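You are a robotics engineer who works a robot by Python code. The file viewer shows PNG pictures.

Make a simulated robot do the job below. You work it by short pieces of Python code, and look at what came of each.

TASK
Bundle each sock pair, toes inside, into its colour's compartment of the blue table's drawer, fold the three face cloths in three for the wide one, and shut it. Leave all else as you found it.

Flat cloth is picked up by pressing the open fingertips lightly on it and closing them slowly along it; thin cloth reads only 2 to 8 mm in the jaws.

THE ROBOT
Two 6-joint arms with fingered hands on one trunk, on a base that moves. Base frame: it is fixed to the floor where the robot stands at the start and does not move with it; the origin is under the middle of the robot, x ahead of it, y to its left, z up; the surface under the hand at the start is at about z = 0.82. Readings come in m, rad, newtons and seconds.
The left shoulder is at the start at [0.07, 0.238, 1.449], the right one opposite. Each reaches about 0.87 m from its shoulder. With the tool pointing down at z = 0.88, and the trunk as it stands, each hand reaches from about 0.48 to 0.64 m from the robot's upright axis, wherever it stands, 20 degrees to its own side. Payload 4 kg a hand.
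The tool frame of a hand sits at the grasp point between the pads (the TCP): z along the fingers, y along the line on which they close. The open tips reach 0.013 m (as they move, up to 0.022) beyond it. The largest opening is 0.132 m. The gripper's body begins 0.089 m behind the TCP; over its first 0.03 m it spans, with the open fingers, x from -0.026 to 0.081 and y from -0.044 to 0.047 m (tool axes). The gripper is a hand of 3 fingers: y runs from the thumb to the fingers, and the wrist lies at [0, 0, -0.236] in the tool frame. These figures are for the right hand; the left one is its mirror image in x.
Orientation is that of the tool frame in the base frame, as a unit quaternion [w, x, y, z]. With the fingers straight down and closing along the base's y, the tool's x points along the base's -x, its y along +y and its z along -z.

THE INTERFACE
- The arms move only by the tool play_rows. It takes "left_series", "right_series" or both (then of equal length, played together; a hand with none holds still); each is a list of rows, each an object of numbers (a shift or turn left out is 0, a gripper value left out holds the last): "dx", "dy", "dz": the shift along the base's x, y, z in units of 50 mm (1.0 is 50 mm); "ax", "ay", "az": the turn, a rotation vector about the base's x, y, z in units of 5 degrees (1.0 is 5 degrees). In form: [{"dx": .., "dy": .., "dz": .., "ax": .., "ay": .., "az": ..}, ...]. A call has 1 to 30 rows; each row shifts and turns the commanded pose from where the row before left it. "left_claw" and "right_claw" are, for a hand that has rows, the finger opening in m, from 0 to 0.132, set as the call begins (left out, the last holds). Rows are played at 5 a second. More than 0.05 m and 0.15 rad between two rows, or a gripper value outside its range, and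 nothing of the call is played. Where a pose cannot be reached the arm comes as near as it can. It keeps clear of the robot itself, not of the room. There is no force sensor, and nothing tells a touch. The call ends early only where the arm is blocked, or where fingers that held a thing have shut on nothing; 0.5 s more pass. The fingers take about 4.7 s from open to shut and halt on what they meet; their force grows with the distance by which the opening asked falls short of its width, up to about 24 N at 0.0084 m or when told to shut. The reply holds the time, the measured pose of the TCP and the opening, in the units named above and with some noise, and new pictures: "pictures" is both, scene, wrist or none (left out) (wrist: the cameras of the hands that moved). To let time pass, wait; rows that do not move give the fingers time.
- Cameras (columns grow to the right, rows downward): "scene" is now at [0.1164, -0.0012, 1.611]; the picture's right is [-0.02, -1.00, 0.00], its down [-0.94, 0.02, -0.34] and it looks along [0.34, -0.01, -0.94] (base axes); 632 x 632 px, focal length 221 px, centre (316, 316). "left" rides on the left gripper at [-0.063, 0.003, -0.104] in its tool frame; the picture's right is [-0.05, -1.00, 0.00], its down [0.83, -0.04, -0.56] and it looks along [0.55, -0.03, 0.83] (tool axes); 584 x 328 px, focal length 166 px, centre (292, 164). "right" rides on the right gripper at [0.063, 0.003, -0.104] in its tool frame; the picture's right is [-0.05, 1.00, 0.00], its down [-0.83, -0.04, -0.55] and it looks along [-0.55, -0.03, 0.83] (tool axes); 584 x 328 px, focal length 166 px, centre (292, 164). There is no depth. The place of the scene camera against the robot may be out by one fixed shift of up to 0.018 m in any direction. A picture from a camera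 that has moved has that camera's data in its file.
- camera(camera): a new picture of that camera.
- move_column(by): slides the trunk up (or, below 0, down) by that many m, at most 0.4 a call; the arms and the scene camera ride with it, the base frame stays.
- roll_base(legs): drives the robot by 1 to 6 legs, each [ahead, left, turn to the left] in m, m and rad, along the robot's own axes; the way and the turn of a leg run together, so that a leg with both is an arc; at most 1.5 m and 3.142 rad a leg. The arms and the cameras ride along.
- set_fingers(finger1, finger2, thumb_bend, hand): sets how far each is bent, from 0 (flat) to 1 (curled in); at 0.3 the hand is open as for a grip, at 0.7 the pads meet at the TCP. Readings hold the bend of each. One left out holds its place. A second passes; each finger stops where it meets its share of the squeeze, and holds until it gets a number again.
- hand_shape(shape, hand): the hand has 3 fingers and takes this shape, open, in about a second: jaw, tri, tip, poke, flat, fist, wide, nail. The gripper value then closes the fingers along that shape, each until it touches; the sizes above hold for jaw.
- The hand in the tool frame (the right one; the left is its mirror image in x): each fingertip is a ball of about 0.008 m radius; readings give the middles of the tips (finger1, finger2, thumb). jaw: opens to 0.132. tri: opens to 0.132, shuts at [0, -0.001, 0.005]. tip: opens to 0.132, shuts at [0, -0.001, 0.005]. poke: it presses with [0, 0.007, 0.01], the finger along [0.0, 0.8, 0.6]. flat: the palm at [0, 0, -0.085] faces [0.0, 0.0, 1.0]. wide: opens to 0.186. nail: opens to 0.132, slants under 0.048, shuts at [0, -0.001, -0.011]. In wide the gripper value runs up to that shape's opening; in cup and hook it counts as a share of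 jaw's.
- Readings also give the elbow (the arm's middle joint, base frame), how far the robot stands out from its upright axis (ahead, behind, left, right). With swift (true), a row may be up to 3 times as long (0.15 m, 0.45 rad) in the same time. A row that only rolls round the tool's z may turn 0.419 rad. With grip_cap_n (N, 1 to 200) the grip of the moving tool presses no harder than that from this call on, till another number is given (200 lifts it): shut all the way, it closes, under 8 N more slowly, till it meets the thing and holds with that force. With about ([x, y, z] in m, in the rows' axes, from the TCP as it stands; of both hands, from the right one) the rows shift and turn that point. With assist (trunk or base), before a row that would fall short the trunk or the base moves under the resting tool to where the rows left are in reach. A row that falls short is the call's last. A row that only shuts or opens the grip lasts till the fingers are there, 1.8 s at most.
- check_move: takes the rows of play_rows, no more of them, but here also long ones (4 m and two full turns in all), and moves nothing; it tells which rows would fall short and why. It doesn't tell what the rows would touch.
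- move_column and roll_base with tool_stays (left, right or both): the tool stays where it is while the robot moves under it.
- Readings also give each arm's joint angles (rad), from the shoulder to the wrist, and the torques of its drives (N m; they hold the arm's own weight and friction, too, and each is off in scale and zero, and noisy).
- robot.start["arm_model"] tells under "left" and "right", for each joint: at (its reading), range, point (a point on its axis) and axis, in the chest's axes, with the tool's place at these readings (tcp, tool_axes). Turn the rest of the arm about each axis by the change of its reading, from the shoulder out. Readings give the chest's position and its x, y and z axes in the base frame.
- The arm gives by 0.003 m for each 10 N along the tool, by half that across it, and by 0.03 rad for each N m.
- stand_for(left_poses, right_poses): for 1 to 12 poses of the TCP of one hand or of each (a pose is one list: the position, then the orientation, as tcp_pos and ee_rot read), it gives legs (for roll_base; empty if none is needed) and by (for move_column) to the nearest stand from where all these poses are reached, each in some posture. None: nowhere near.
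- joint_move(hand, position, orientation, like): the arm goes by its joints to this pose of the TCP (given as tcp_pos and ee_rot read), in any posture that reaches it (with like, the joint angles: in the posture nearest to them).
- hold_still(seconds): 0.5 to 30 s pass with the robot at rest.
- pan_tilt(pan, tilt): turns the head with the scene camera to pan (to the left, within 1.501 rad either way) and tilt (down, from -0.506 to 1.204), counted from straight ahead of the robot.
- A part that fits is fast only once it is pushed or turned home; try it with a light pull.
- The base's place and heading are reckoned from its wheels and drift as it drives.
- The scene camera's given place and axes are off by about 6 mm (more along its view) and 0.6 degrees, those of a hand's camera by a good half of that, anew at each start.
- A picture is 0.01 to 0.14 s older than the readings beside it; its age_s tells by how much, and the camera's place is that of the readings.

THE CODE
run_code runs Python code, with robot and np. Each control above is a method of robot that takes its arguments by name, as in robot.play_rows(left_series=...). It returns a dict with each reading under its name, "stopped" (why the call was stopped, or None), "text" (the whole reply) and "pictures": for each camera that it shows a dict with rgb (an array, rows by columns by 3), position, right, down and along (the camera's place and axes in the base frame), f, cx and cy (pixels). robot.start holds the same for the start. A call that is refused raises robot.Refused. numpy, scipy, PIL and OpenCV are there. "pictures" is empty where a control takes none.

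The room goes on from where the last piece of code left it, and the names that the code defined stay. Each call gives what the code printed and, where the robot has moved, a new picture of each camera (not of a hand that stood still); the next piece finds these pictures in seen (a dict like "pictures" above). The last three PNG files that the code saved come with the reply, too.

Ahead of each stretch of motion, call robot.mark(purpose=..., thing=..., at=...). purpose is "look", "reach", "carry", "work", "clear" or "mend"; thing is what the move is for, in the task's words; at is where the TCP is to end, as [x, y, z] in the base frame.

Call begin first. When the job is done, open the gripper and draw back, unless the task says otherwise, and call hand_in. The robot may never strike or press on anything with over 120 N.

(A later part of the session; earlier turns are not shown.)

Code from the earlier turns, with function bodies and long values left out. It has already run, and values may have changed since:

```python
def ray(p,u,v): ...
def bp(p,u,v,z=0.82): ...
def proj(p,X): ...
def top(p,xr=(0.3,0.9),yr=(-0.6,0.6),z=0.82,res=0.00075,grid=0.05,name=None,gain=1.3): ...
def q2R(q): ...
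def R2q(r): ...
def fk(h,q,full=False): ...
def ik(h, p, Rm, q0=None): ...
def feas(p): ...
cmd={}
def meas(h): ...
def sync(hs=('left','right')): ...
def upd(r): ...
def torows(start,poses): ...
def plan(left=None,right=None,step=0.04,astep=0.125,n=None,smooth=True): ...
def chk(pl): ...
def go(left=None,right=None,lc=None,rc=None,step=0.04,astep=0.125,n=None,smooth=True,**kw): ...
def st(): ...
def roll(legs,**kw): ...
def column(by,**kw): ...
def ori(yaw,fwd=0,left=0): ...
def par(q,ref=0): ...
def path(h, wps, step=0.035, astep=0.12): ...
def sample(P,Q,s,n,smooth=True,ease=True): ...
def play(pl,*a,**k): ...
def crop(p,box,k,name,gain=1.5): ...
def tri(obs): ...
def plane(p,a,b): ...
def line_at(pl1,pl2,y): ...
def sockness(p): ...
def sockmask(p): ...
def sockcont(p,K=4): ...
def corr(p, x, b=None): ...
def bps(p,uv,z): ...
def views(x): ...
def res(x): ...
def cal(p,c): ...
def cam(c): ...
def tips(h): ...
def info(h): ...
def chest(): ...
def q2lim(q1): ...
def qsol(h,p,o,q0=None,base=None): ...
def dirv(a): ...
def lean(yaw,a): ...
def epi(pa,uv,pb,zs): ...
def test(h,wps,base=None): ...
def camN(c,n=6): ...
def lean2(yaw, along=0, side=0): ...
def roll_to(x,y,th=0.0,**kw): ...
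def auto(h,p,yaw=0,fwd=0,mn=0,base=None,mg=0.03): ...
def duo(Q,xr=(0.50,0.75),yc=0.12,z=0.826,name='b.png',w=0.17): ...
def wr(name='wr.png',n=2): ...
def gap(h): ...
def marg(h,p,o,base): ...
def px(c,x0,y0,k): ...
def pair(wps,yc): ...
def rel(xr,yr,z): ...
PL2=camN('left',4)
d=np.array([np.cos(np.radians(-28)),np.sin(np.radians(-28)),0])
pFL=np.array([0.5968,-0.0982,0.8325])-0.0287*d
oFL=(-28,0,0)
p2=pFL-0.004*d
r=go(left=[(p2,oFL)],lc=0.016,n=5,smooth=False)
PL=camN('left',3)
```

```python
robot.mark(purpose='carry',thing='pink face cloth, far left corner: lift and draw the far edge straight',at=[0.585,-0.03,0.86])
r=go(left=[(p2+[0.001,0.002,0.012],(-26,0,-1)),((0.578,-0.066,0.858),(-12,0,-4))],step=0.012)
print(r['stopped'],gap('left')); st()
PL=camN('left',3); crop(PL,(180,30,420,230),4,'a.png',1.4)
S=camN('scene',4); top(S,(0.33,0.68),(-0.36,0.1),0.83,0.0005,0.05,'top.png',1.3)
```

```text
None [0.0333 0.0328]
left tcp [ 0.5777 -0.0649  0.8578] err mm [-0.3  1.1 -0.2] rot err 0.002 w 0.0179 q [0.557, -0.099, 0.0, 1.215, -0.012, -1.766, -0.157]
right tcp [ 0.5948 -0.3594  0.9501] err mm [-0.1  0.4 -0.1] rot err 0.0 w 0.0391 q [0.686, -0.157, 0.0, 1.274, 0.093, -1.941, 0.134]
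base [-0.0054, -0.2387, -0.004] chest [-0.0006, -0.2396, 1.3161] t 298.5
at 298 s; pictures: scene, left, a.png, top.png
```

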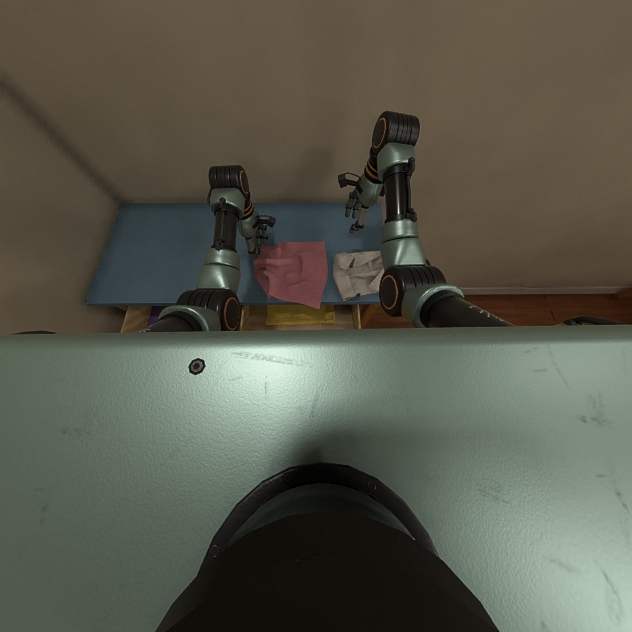

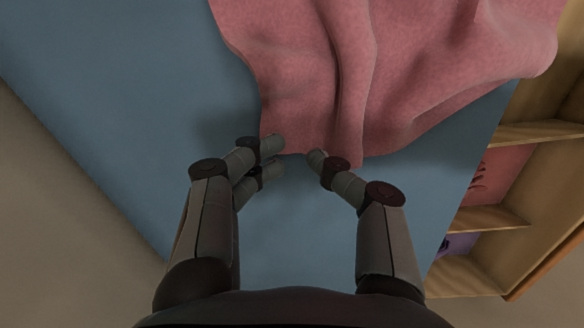

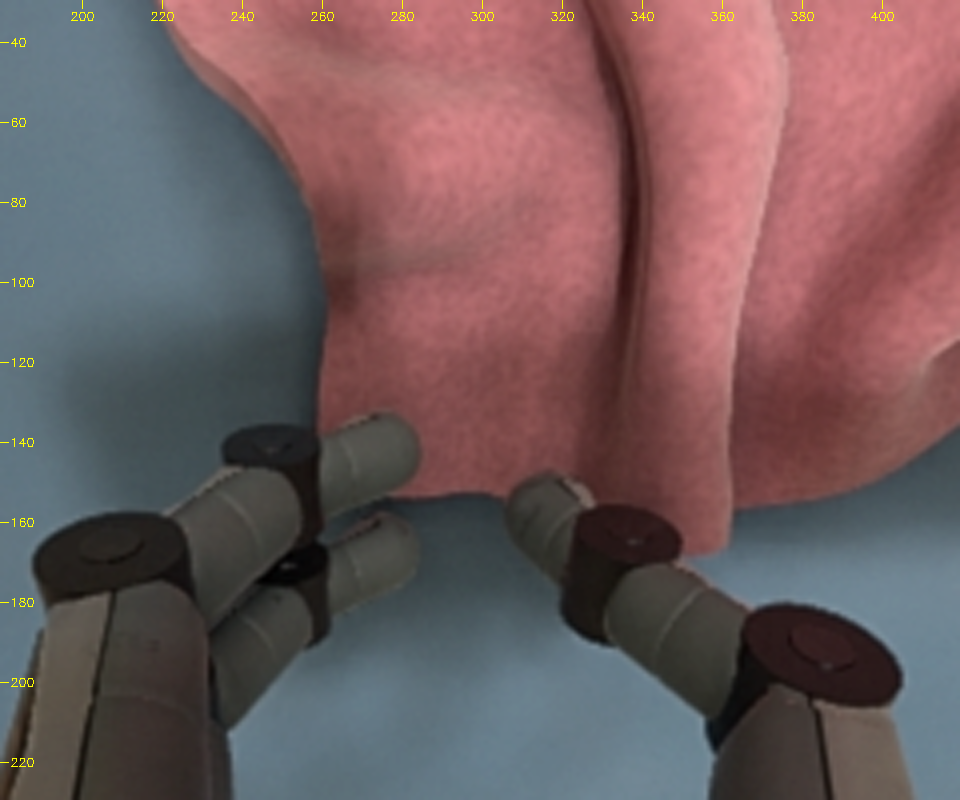

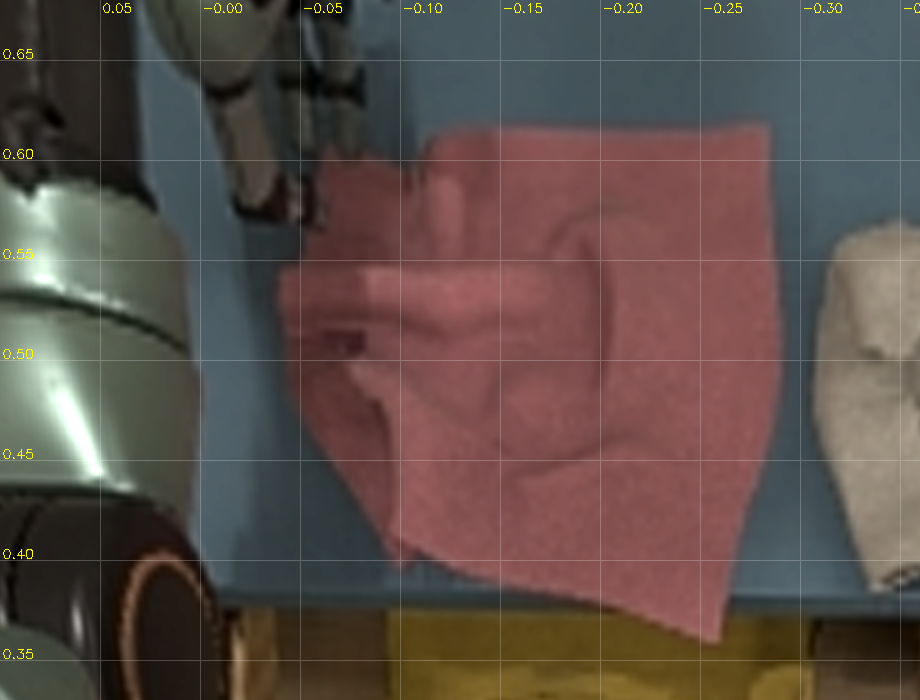

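```python
top(PL,(0.50,0.66),(-0.18,-0.02),0.826,0.00018,0.02,'top.png',1.5)
print(np.round(tips('left'),4))
```

```text
[[ 0.5911 -0.0807  0.8537]
 [ 0.5955 -0.0572  0.8523]
 [ 0.5611 -0.0616  0.8542]]
at 298 s; pictures: top.png
```

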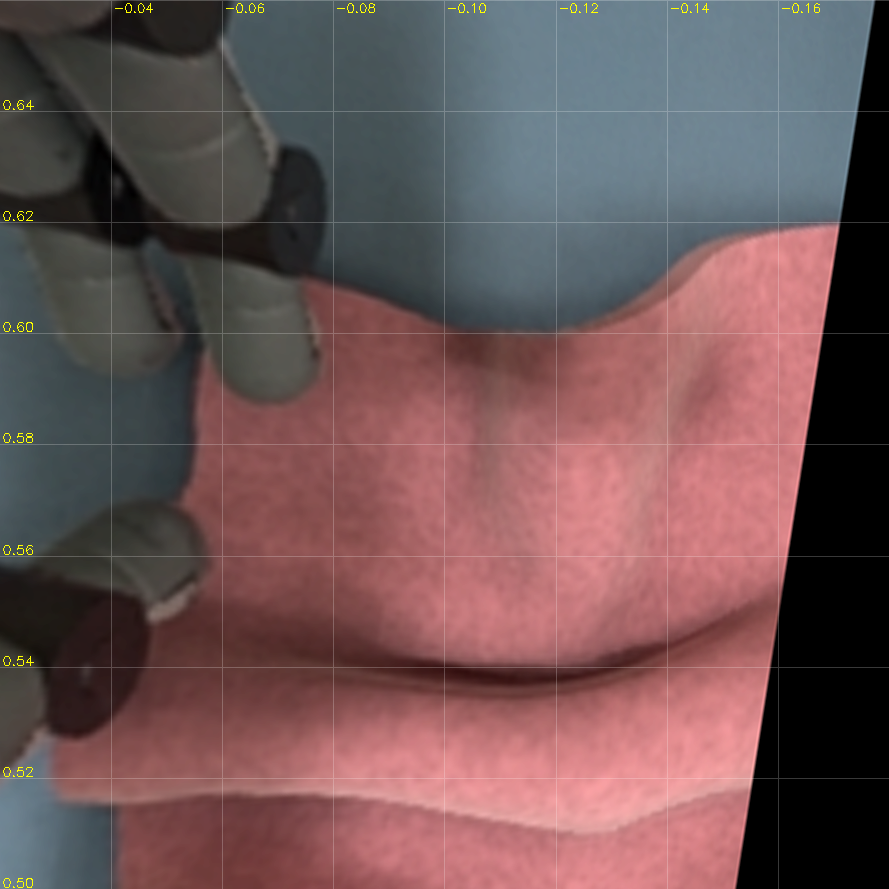

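```python
robot.mark(purpose='mend',thing='pink face cloth, far left corner: smooth the arch out and pinch',at=[0.58,-0.043,0.834])
pFL=np.array([0.5756,-0.0725,0.8338]); oFL=(-12,0,0)
r=go(left=[(pFL+[0,0.002,0.02],(-12,0,-1)),(pFL+[0,0,0.012],oFL),(pFL,oFL)],lc=0.040,n=7,smooth=False)
print(r['stopped']); st(); print(np.round(tips('left'),4))
PLa=camN('left',2); crop(PLa,(180,30,420,230),4,'a.png',1.4)
p3=pFL+[0.005,0.029,0]
r=go(left=[(p3,(-2,0,0))],n=5)
print(r['stopped']); st(); print(np.round(tips('left'),4))
PL=camN('left',3); crop(PL,(180,30,420,230),4,'b.png',1.4)
S=camN('scene',4); top(S,(0.33,0.68),(-0.36,0.1),0.83,0.0005,0.05,'top.png',1.3)
```

```text
None
left tcp [ 0.576  -0.0721  0.8359] err mm [0.4 0.4 2.1] rot err 0.003 w 0.0414 q [0.553, -0.143, 0.0, 1.143, -0.12, -1.698, -0.147]
right tcp [ 0.5941 -0.3596  0.9503] err mm [-0.8  0.2  0.1] rot err 0.001 w 0.0391 q [0.686, -0.157, 0.0, 1.272, 0.093, -1.939, 0.134]
base [-0.0053, -0.2387, -0.004] chest [-0.0018, -0.2401, 1.3163] t 300.3
[[ 0.6008 -0.0893  0.8312]
 [ 0.6054 -0.0665  0.8307]
 [ 0.5478 -0.0661  0.8322]]
None
left tcp [ 0.5806 -0.0442  0.8363] err mm [ 0.  -0.7  2.5] rot err 0.006 w 0.0391 q [0.56, -0.086, 0.0, 1.143, -0.073, -1.696, 0.002]
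right tcp [ 0.5944 -0.3602  0.9503] err mm [-0.5 -0.4  0.1] rot err 0.0 w 0.0391 q [0.688, -0.157, 0.0, 1.271, 0.093, -1.939, 0.134]
base [-0.0053, -0.2387, -0.004] chest [-0.0017, -0.2406, 1.3162] t 301.8
[[ 0.608  -0.0568  0.8318]
 [ 0.6086 -0.0335  0.8313]
 [ 0.5518 -0.0431  0.8324]]
at 302 s; pictures: scene, left, a.png, b.png, top.png
```

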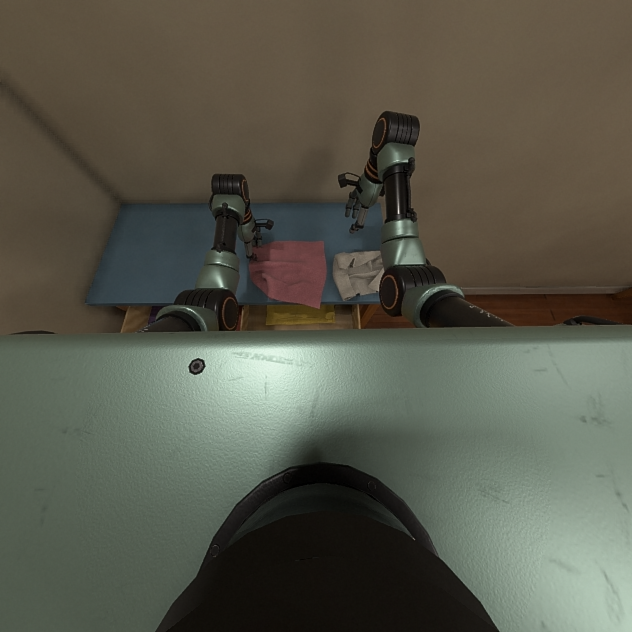

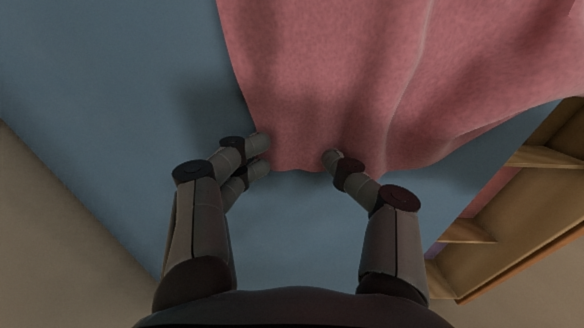

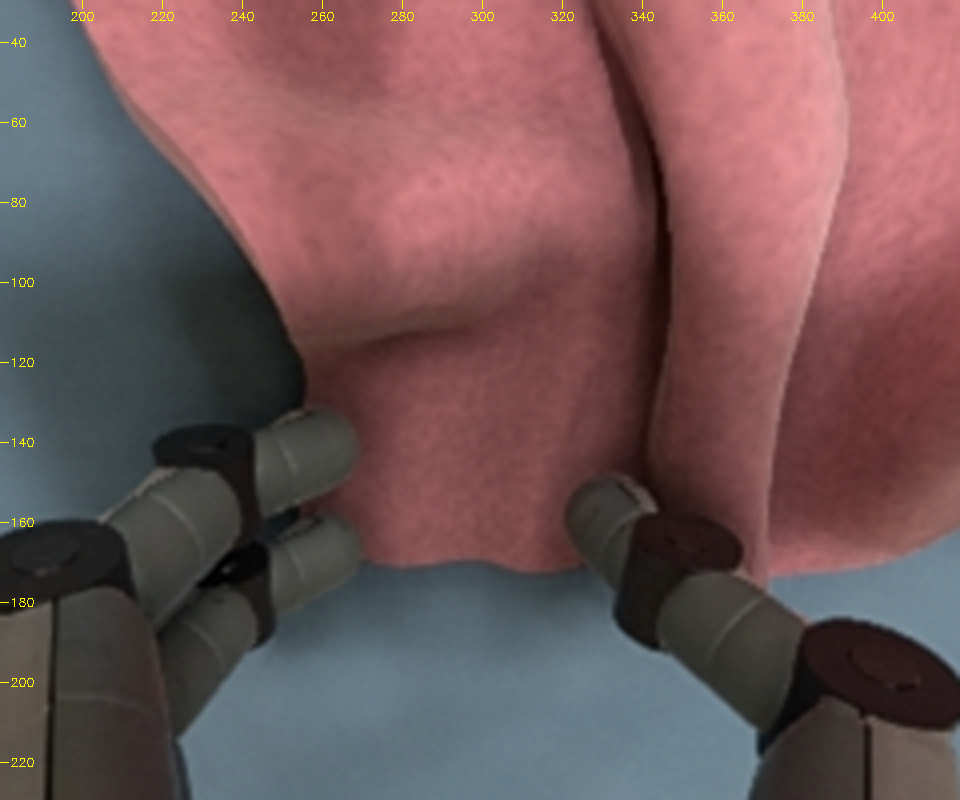

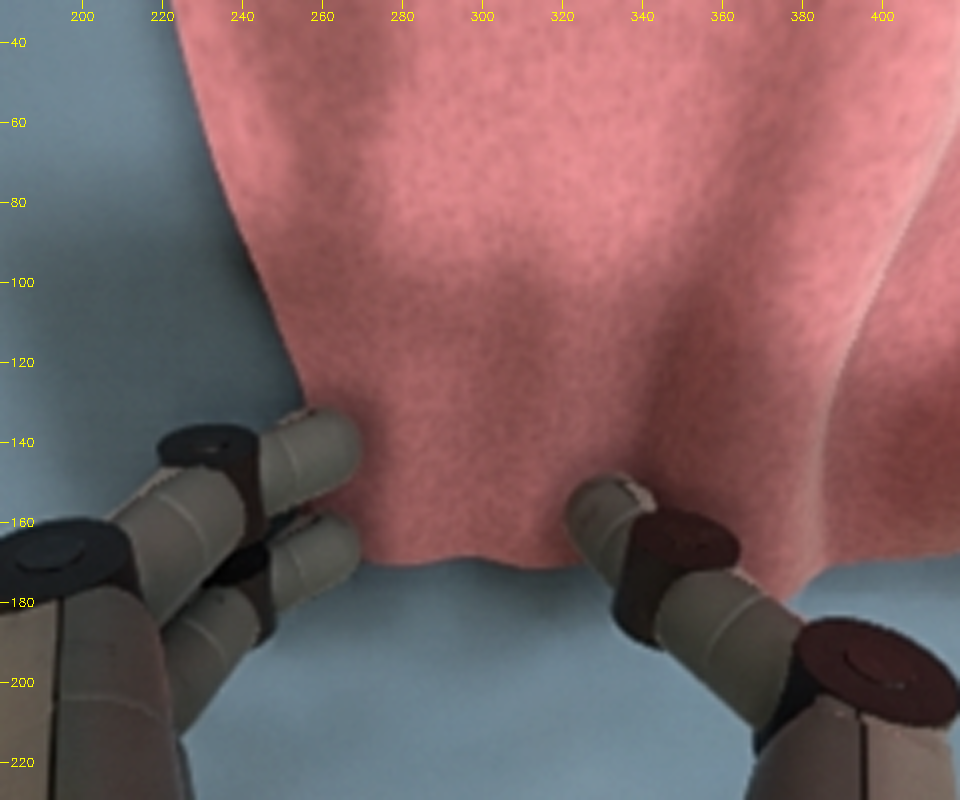

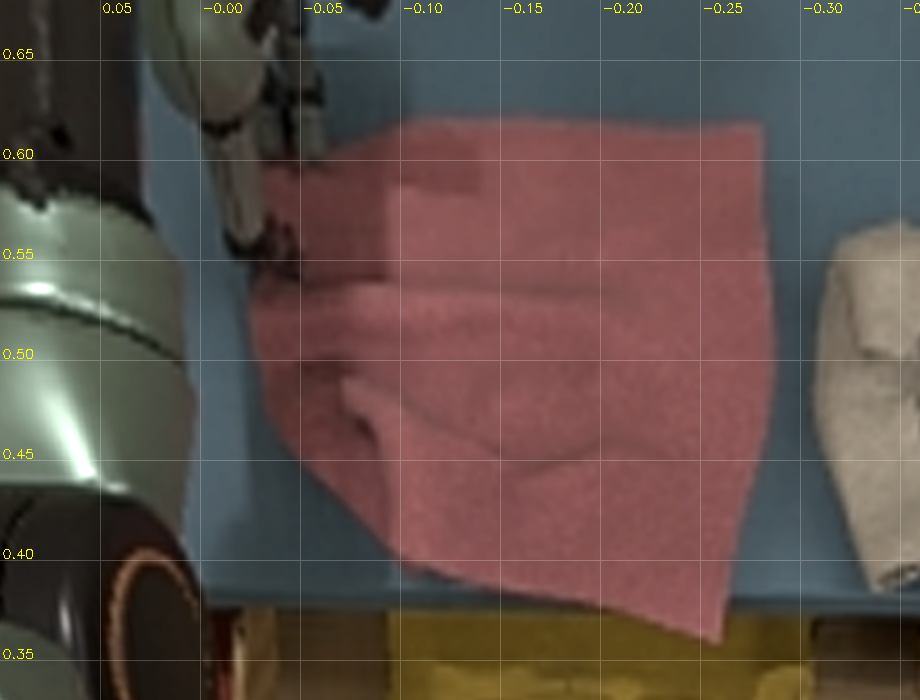

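```python
p4=p3+[-0.006,0,0]
r=go(left=[(p4,(-2,0,0))],lc=0,n=7,smooth=False)
print(r['stopped'],gap('left')); st(); print(np.round(tips('left'),4))
PL=camN('left',3); crop(PL,(200,60,400,230),5,'a.png',1.4)
```

```text
None [0.0161 0.0189]
left tcp [ 0.5767 -0.0432  0.8359] err mm [2.1 0.3 2.1] rot err 0.008 w 0.0023 q [0.543, -0.087, 0.0, 1.171, -0.079, -1.705, 0.002]
right tcp [ 0.5946 -0.3597  0.9502] err mm [-0.3  0.1  0. ] rot err 0.0 w 0.0391 q [0.686, -0.157, 0.0, 1.272, 0.093, -1.939, 0.134]
base [-0.0053, -0.2387, -0.004] chest [-0.0011, -0.24, 1.3162] t 305.7
[[ 0.5799 -0.0552  0.8309]
 [ 0.5835 -0.0313  0.8319]
 [ 0.5642 -0.0433  0.8323]]
at 306 s; pictures: scene, left, a.png
```

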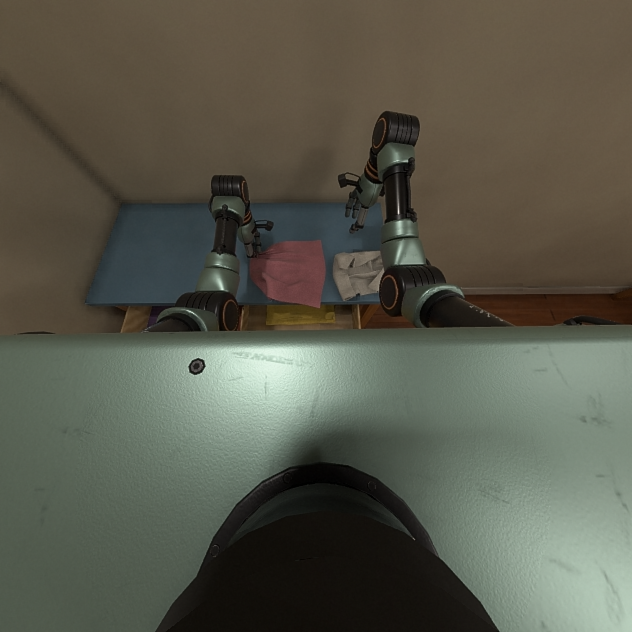

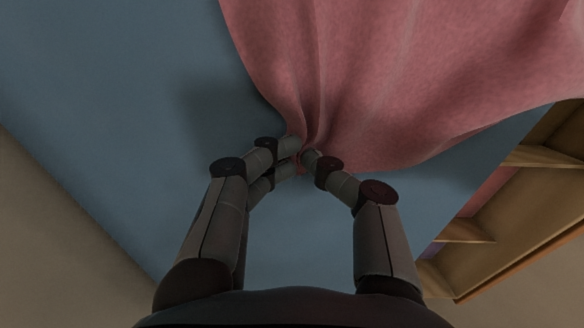

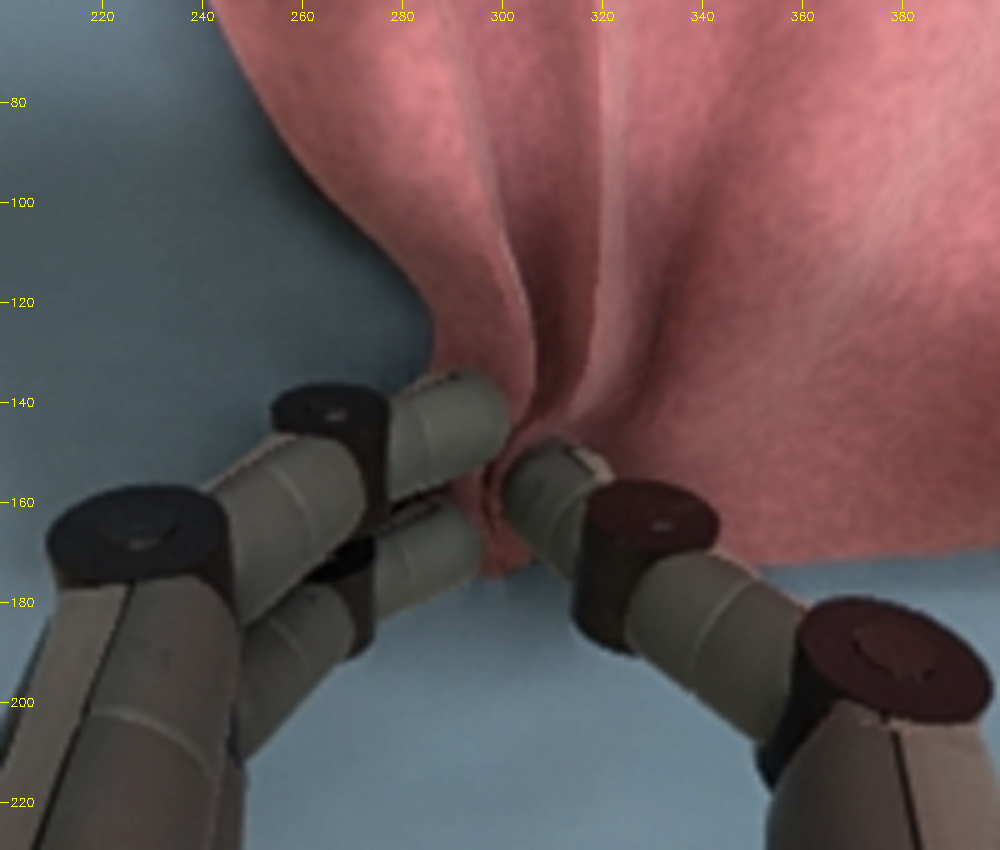

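```python
robot.mark(purpose='carry',thing='pink face cloth, far left corner',at=[0.578,-0.043,0.852])
r=go(left=[((0.578,-0.043,0.852),(0,0,-8))],n=4)
print(r['stopped'],gap('left')); st(); print(np.round(tips('left'),4))
PL,PR=wr(n=3)
S=camN('scene',4); top(S,(0.33,0.68),(-0.36,0.1),0.83,0.0005,0.05,'top.png',1.3)
```

```text
None [0.0161 0.0182]
left tcp [ 0.5775 -0.0421  0.8522] err mm [-0.5  0.9  0.2] rot err 0.004 w 0.0019 q [0.552, -0.016, 0.0, 1.208, 0.124, -1.752, 0.031]
right tcp [ 0.5948 -0.3594  0.9501] err mm [-0.1  0.4 -0.1] rot err 0.0 w 0.0391 q [0.686, -0.157, 0.0, 1.274, 0.093, -1.941, 0.134]
base [-0.0054, -0.2387, -0.004] chest [-0.0007, -0.2395, 1.3161] t 306.9
[[ 0.5811 -0.0546  0.8489]
 [ 0.5832 -0.0312  0.8458]
 [ 0.565  -0.0431  0.8488]]
at 307 s; pictures: scene, left, wr.png, top.png
```

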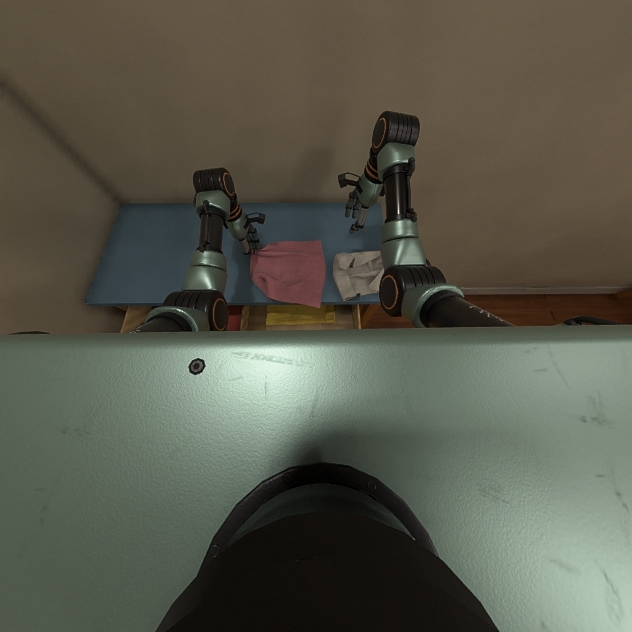

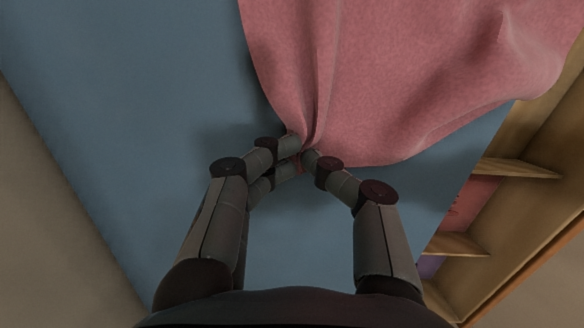

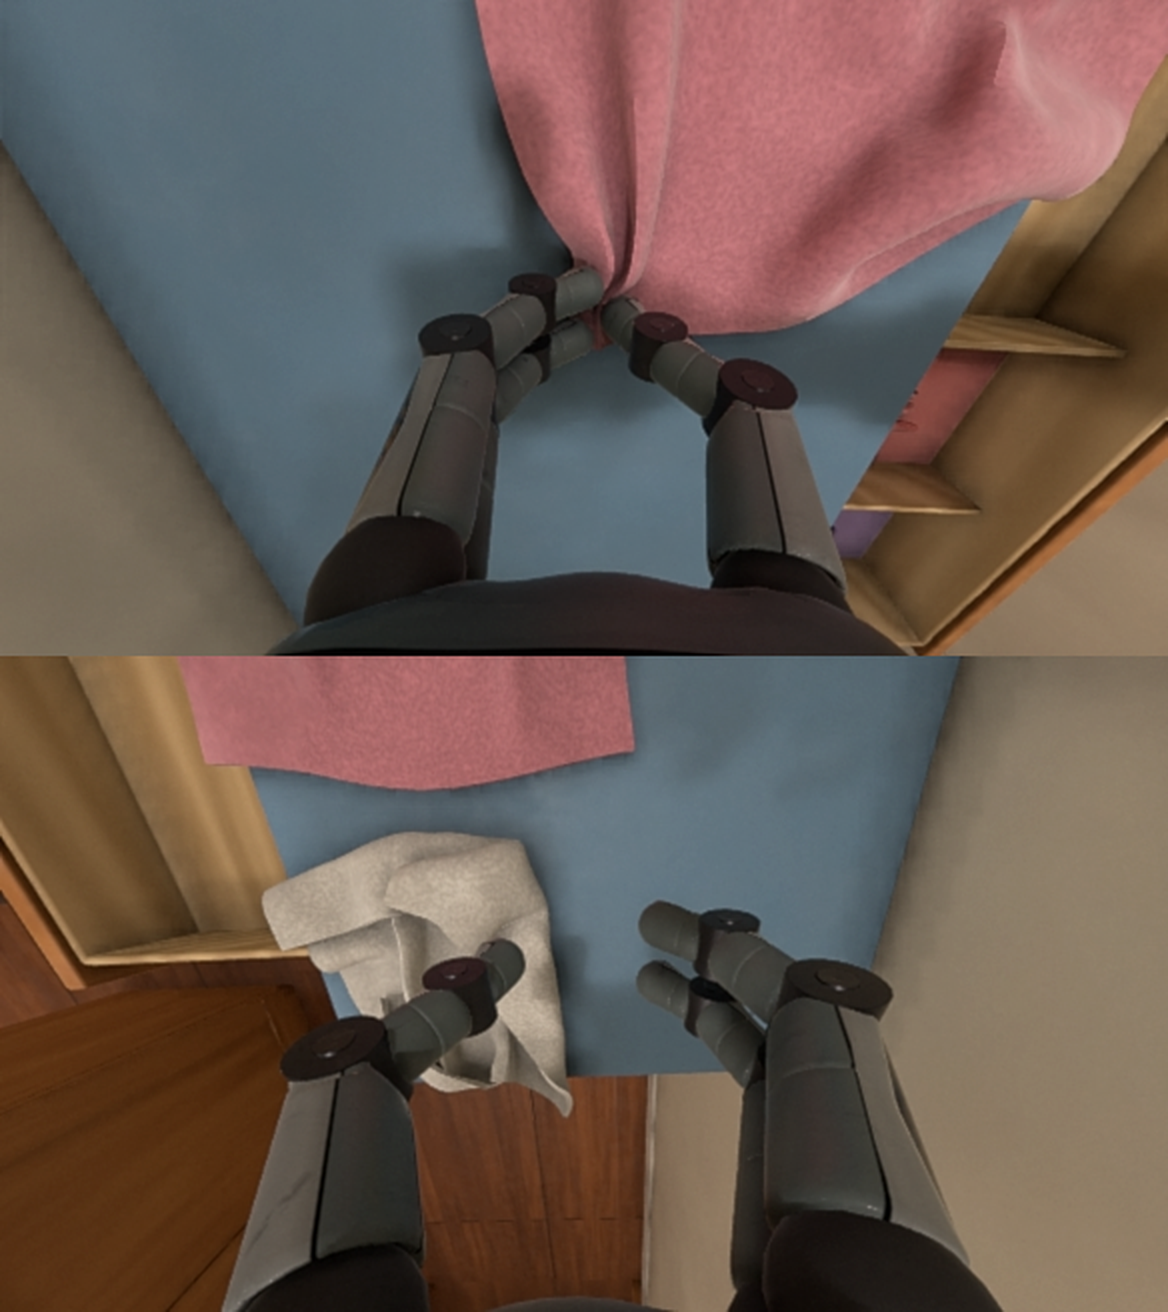

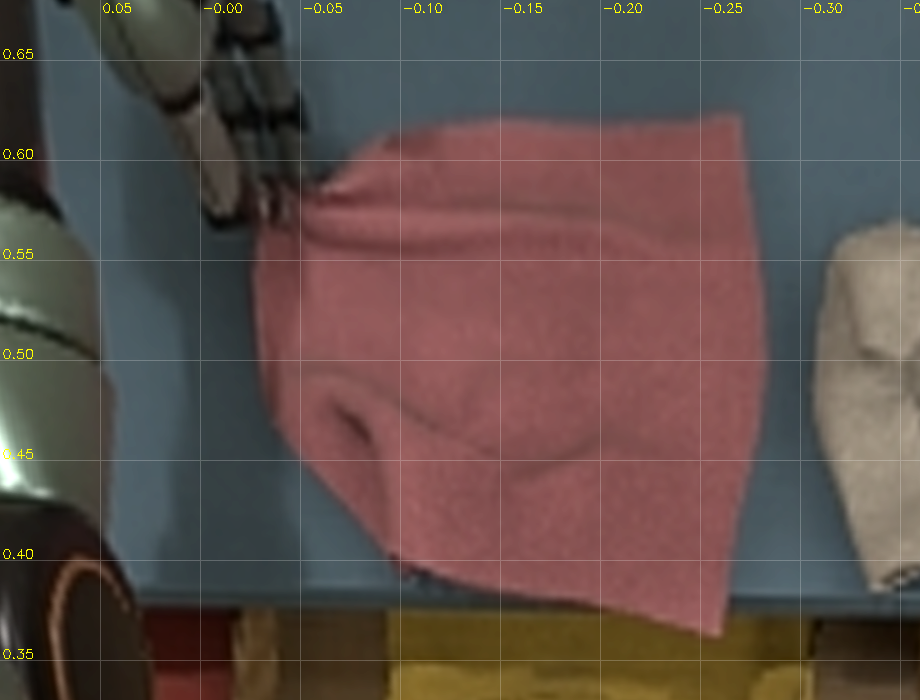

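```python
B=(-0.008,-0.143,0,1.316)
print(marg('left',cmd['left'][0],(0,0,-8),B),marg('right',(0.592,-0.251,0.834),(8,0,4),B))
robot.mark(purpose='reach',thing='pink face cloth, far right corner',at=[0.592,-0.251,0.834])
r=roll_to(-0.008,-0.143,0.0,tool_stays='left')
print(r['stopped'],gap('left')); st()
PR=camN('right',4); top(PR,(0.50,0.68),(-0.33,-0.15),0.825,0.0002,0.02,'top.png',1.4)
```

```text
(0.038, 1.09, -1.68, 0.0) (0.057, 0.92, -1.59, 0.0)
None [0.0161 0.0182]
left tcp [ 0.5784 -0.0438  0.8519] err mm [0. 0. 0.] rot err 0.0 w 0.0019 q [0.586, -0.22, 0.0, 1.119, -0.049, -1.696, 0.115]
right tcp [ 0.593  -0.2629  0.9503] err mm [0. 0. 0.] rot err 0.0 w 0.0391 q [0.686, -0.159, 0.0, 1.274, 0.093, -1.941, 0.134]
base [-0.0099, -0.1421, 0.002] chest [-0.0031, -0.1456, 1.3162] t 309.8
at 310 s; pictures: scene, right, top.png
```

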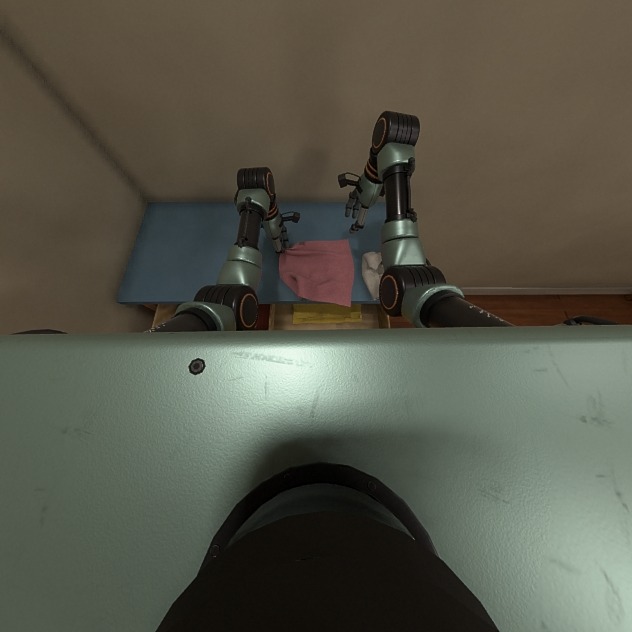

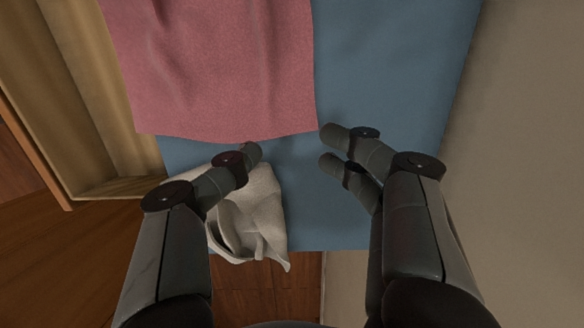

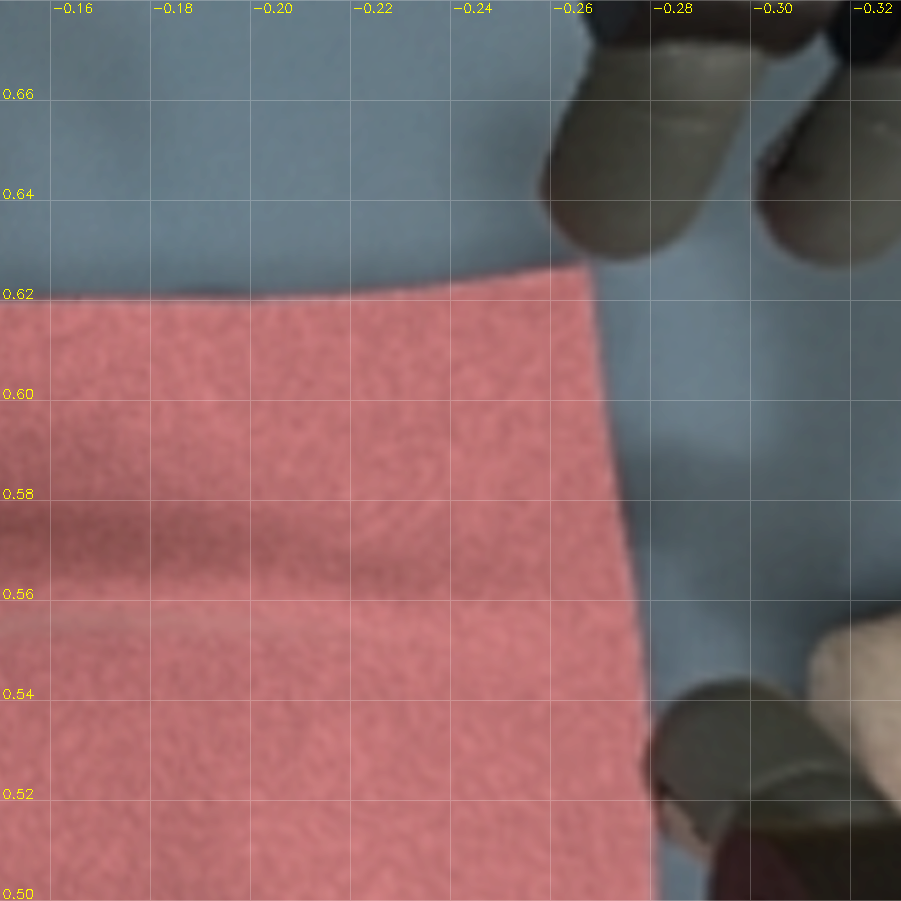

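```python
pFR=np.array([0.592,-0.2522,0.8338]); oFR=(8,0,2.5)
print(marg('right',pFR,oFR,None))
r=go(right=[(pFR+[0,0,0.03],(8,0,4)),(pFR,oFR)],step=0.025)
print(r['stopped']); st(); print(np.round(tips('right'),4))
PRa=camN('right',2); crop(PRa,(180,30,420,230),4,'a.png',1.4)
```

```text
(0.034, 0.93, -1.6, 0.0)
None
left tcp [ 0.5777 -0.0435  0.8519] err mm [-0.7  0.3  0. ] rot err 0.003 w 0.0019 q [0.586, -0.22, 0.0, 1.117, -0.049, -1.695, 0.115]
right tcp [ 0.5919 -0.2512  0.8366] err mm [-0.1  1.   2.8] rot err 0.002 w 0.0395 q [0.651, -0.23, 0.0, 0.962, -0.141, -1.618, -0.005]
base [-0.0099, -0.1421, 0.002] chest [-0.0042, -0.1449, 1.3163] t 311.3
[[ 0.6178 -0.2354  0.8323]
 [ 0.6212 -0.2585  0.8305]
 [ 0.5634 -0.2548  0.8323]]
at 311 s; pictures: scene, right, a.png
```

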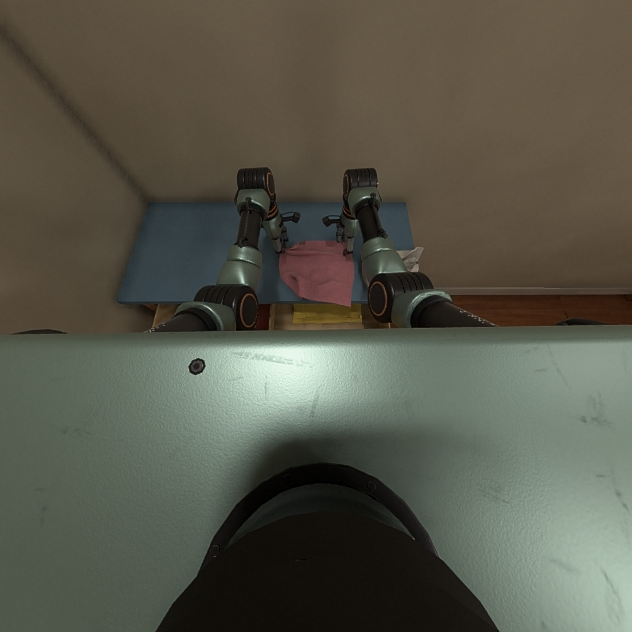

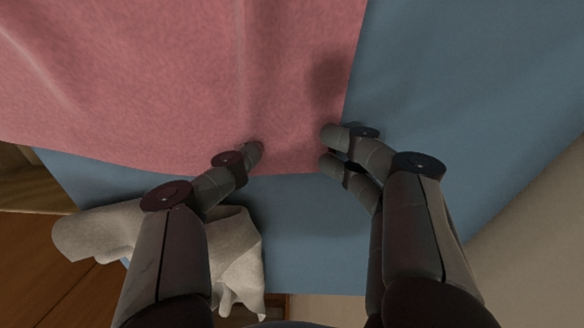

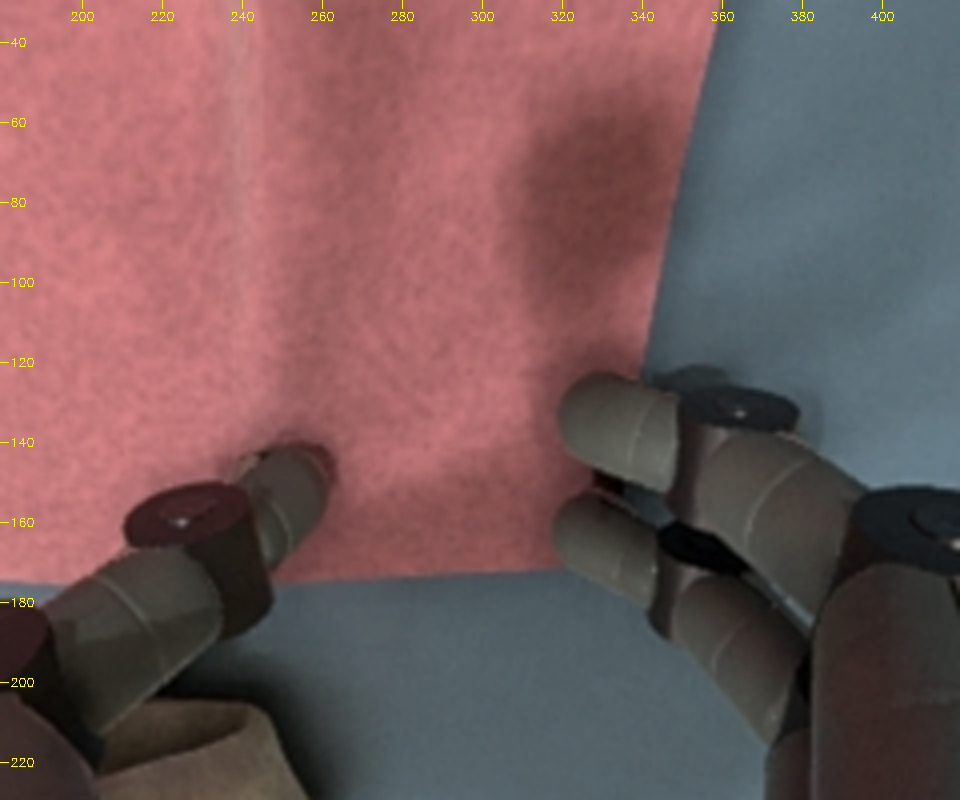

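```python
r=go(right=[(pFR+[-0.010,-0.0014,0],oFR)],rc=0,n=7,smooth=False)
print(r['stopped'],gap('right'),gap('left')); st(); print(np.round(tips('right'),4))
PR=camN('right',2); crop(PR,(180,30,420,230),4,'a.png',1.4)
```

```text
None [0.0135 0.0139] [0.0161 0.0182]
left tcp [ 0.5782 -0.0434  0.8517] err mm [-0.2  0.4 -0.2] rot err 0.002 w 0.0019 q [0.586, -0.22, 0.0, 1.117, -0.049, -1.695, 0.115]
right tcp [ 0.5839 -0.2521  0.8367] err mm [1.9 1.5 2.9] rot err 0.003 w 0.0 q [0.611, -0.236, 0.0, 1.03, -0.148, -1.642, -0.014]
base [-0.0099, -0.1421, 0.002] chest [-0.0036, -0.1449, 1.3162] t 315.1
[[ 0.5879 -0.2393  0.8317]
 [ 0.5916 -0.263   0.8327]
 [ 0.5762 -0.2533  0.8326]]
at 315 s; pictures: scene, right, a.png
```

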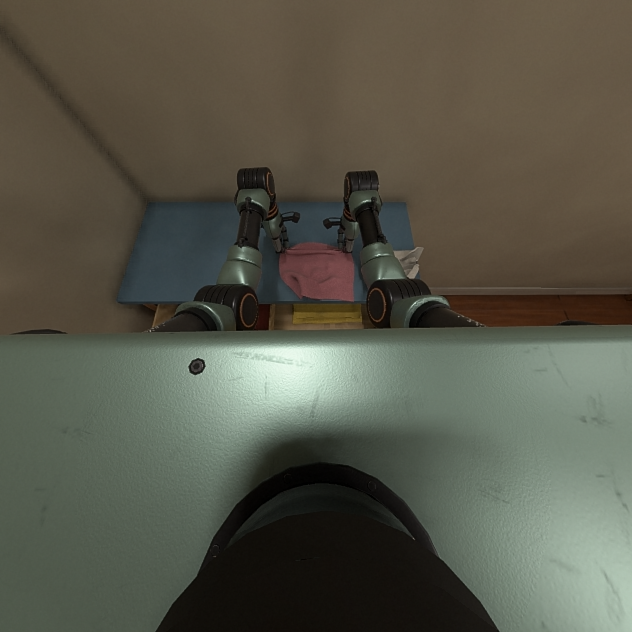

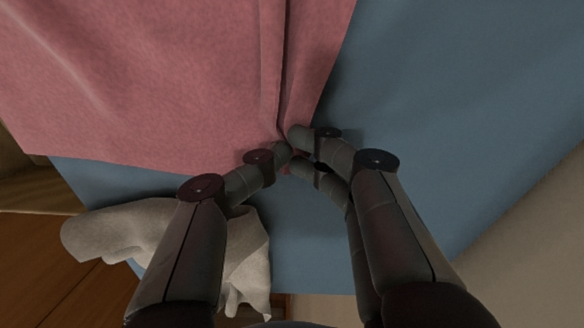

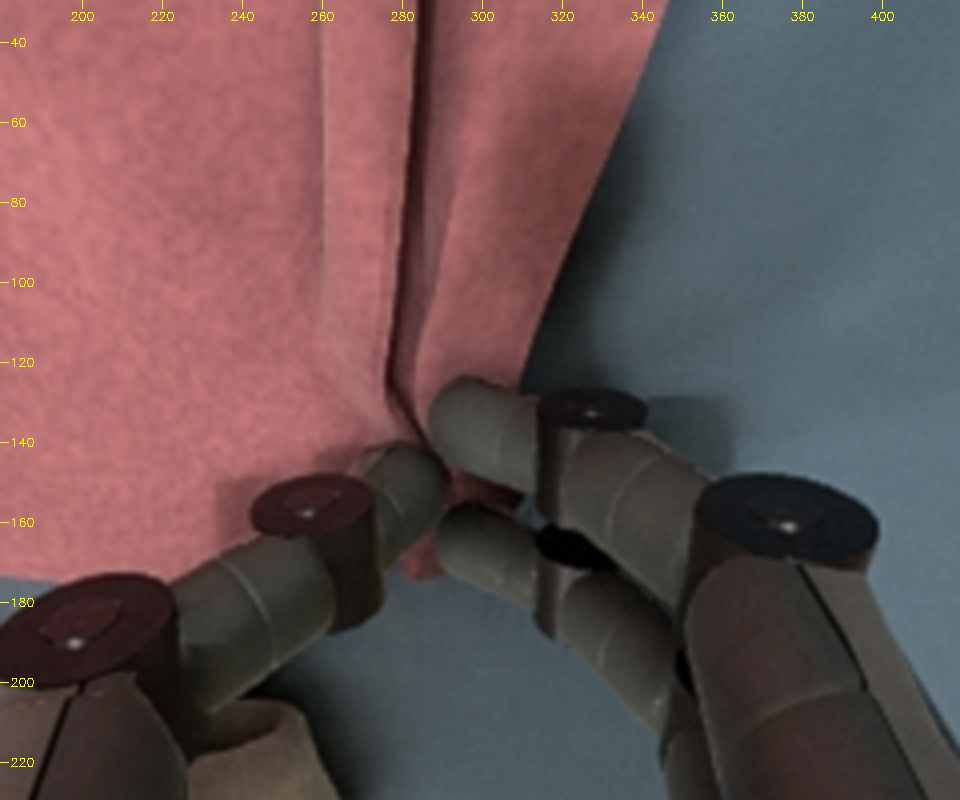

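```python
def pair0(wps,yc,yaw=0):
    Lw=[((x,yc+d,z),(yaw,f,-i)) for x,d,z,f,i in wps]
    Rw=[((x,yc-d,z),(-yaw,f,i)) for x,d,z,f,i in wps]
    return dict(left=Lw,right=Rw)
yc=-0.1445
wps=[(0.585,0.104,0.875,3,10),(0.60,0.105,0.96,15,15),(0.64,0.106,1.09,33,18)]
P=pair0(wps,yc)
for (p,o),(p2,o2) in zip(P['left'],P['right']): print(marg('left',p,o,None),marg('right',p2,o2,None))
robot.mark(purpose='carry',thing='pink face cloth: lift by two corners to spread it',at=[0.64,yc+0.106,1.09])
r=go(left=P['left'][:1],right=P['right'][:1],step=0.015)
print(r['stopped'],gap('left'),gap('right'))
if min(gap('left').mean(),gap('right').mean())>0.008:
    r=go(left=P['left'][1:],right=P['right'][1:],step=0.03)
    print(r['stopped'],gap('left'),gap('right'))
st()
PL,PR=wr(n=2)
S=camN('scene',3); crop(S,(220,110,420,330),4,'c.png',1.4)
```

```text
(0.043, 1.2, -1.71, 0.0) (0.043, 1.2, -1.72, 0.0)
(0.028, 1.52, -1.78, 0.0) (0.024, 1.53, -1.78, 0.0)
(0.041, 1.73, -1.75, 0.0) (0.041, 1.74, -1.75, 0.0)
None [0.0161 0.0186] [0.0123 0.0116]
None [0.0144 0.0169] [0.0117 0.011 ]
left tcp [ 0.6397 -0.0384  1.0904] err mm [-0.3  0.1  0.4] rot err 0.004 w 0.0019 q [0.611, -0.215, 0.0, 1.752, 0.087, -1.766, 0.108]
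right tcp [ 0.6401 -0.2502  1.09  ] err mm [0.1 0.3 0. ] rot err 0.005 w 0.0 q [0.607, -0.216, 0.0, 1.756, 0.079, -1.766, 0.113]
base [-0.0099, -0.1421, 0.002] chest [-0.0032, -0.1451, 1.3161] t 318.5
at 322 s; pictures: scene, right, left, wr.png, c.png
```

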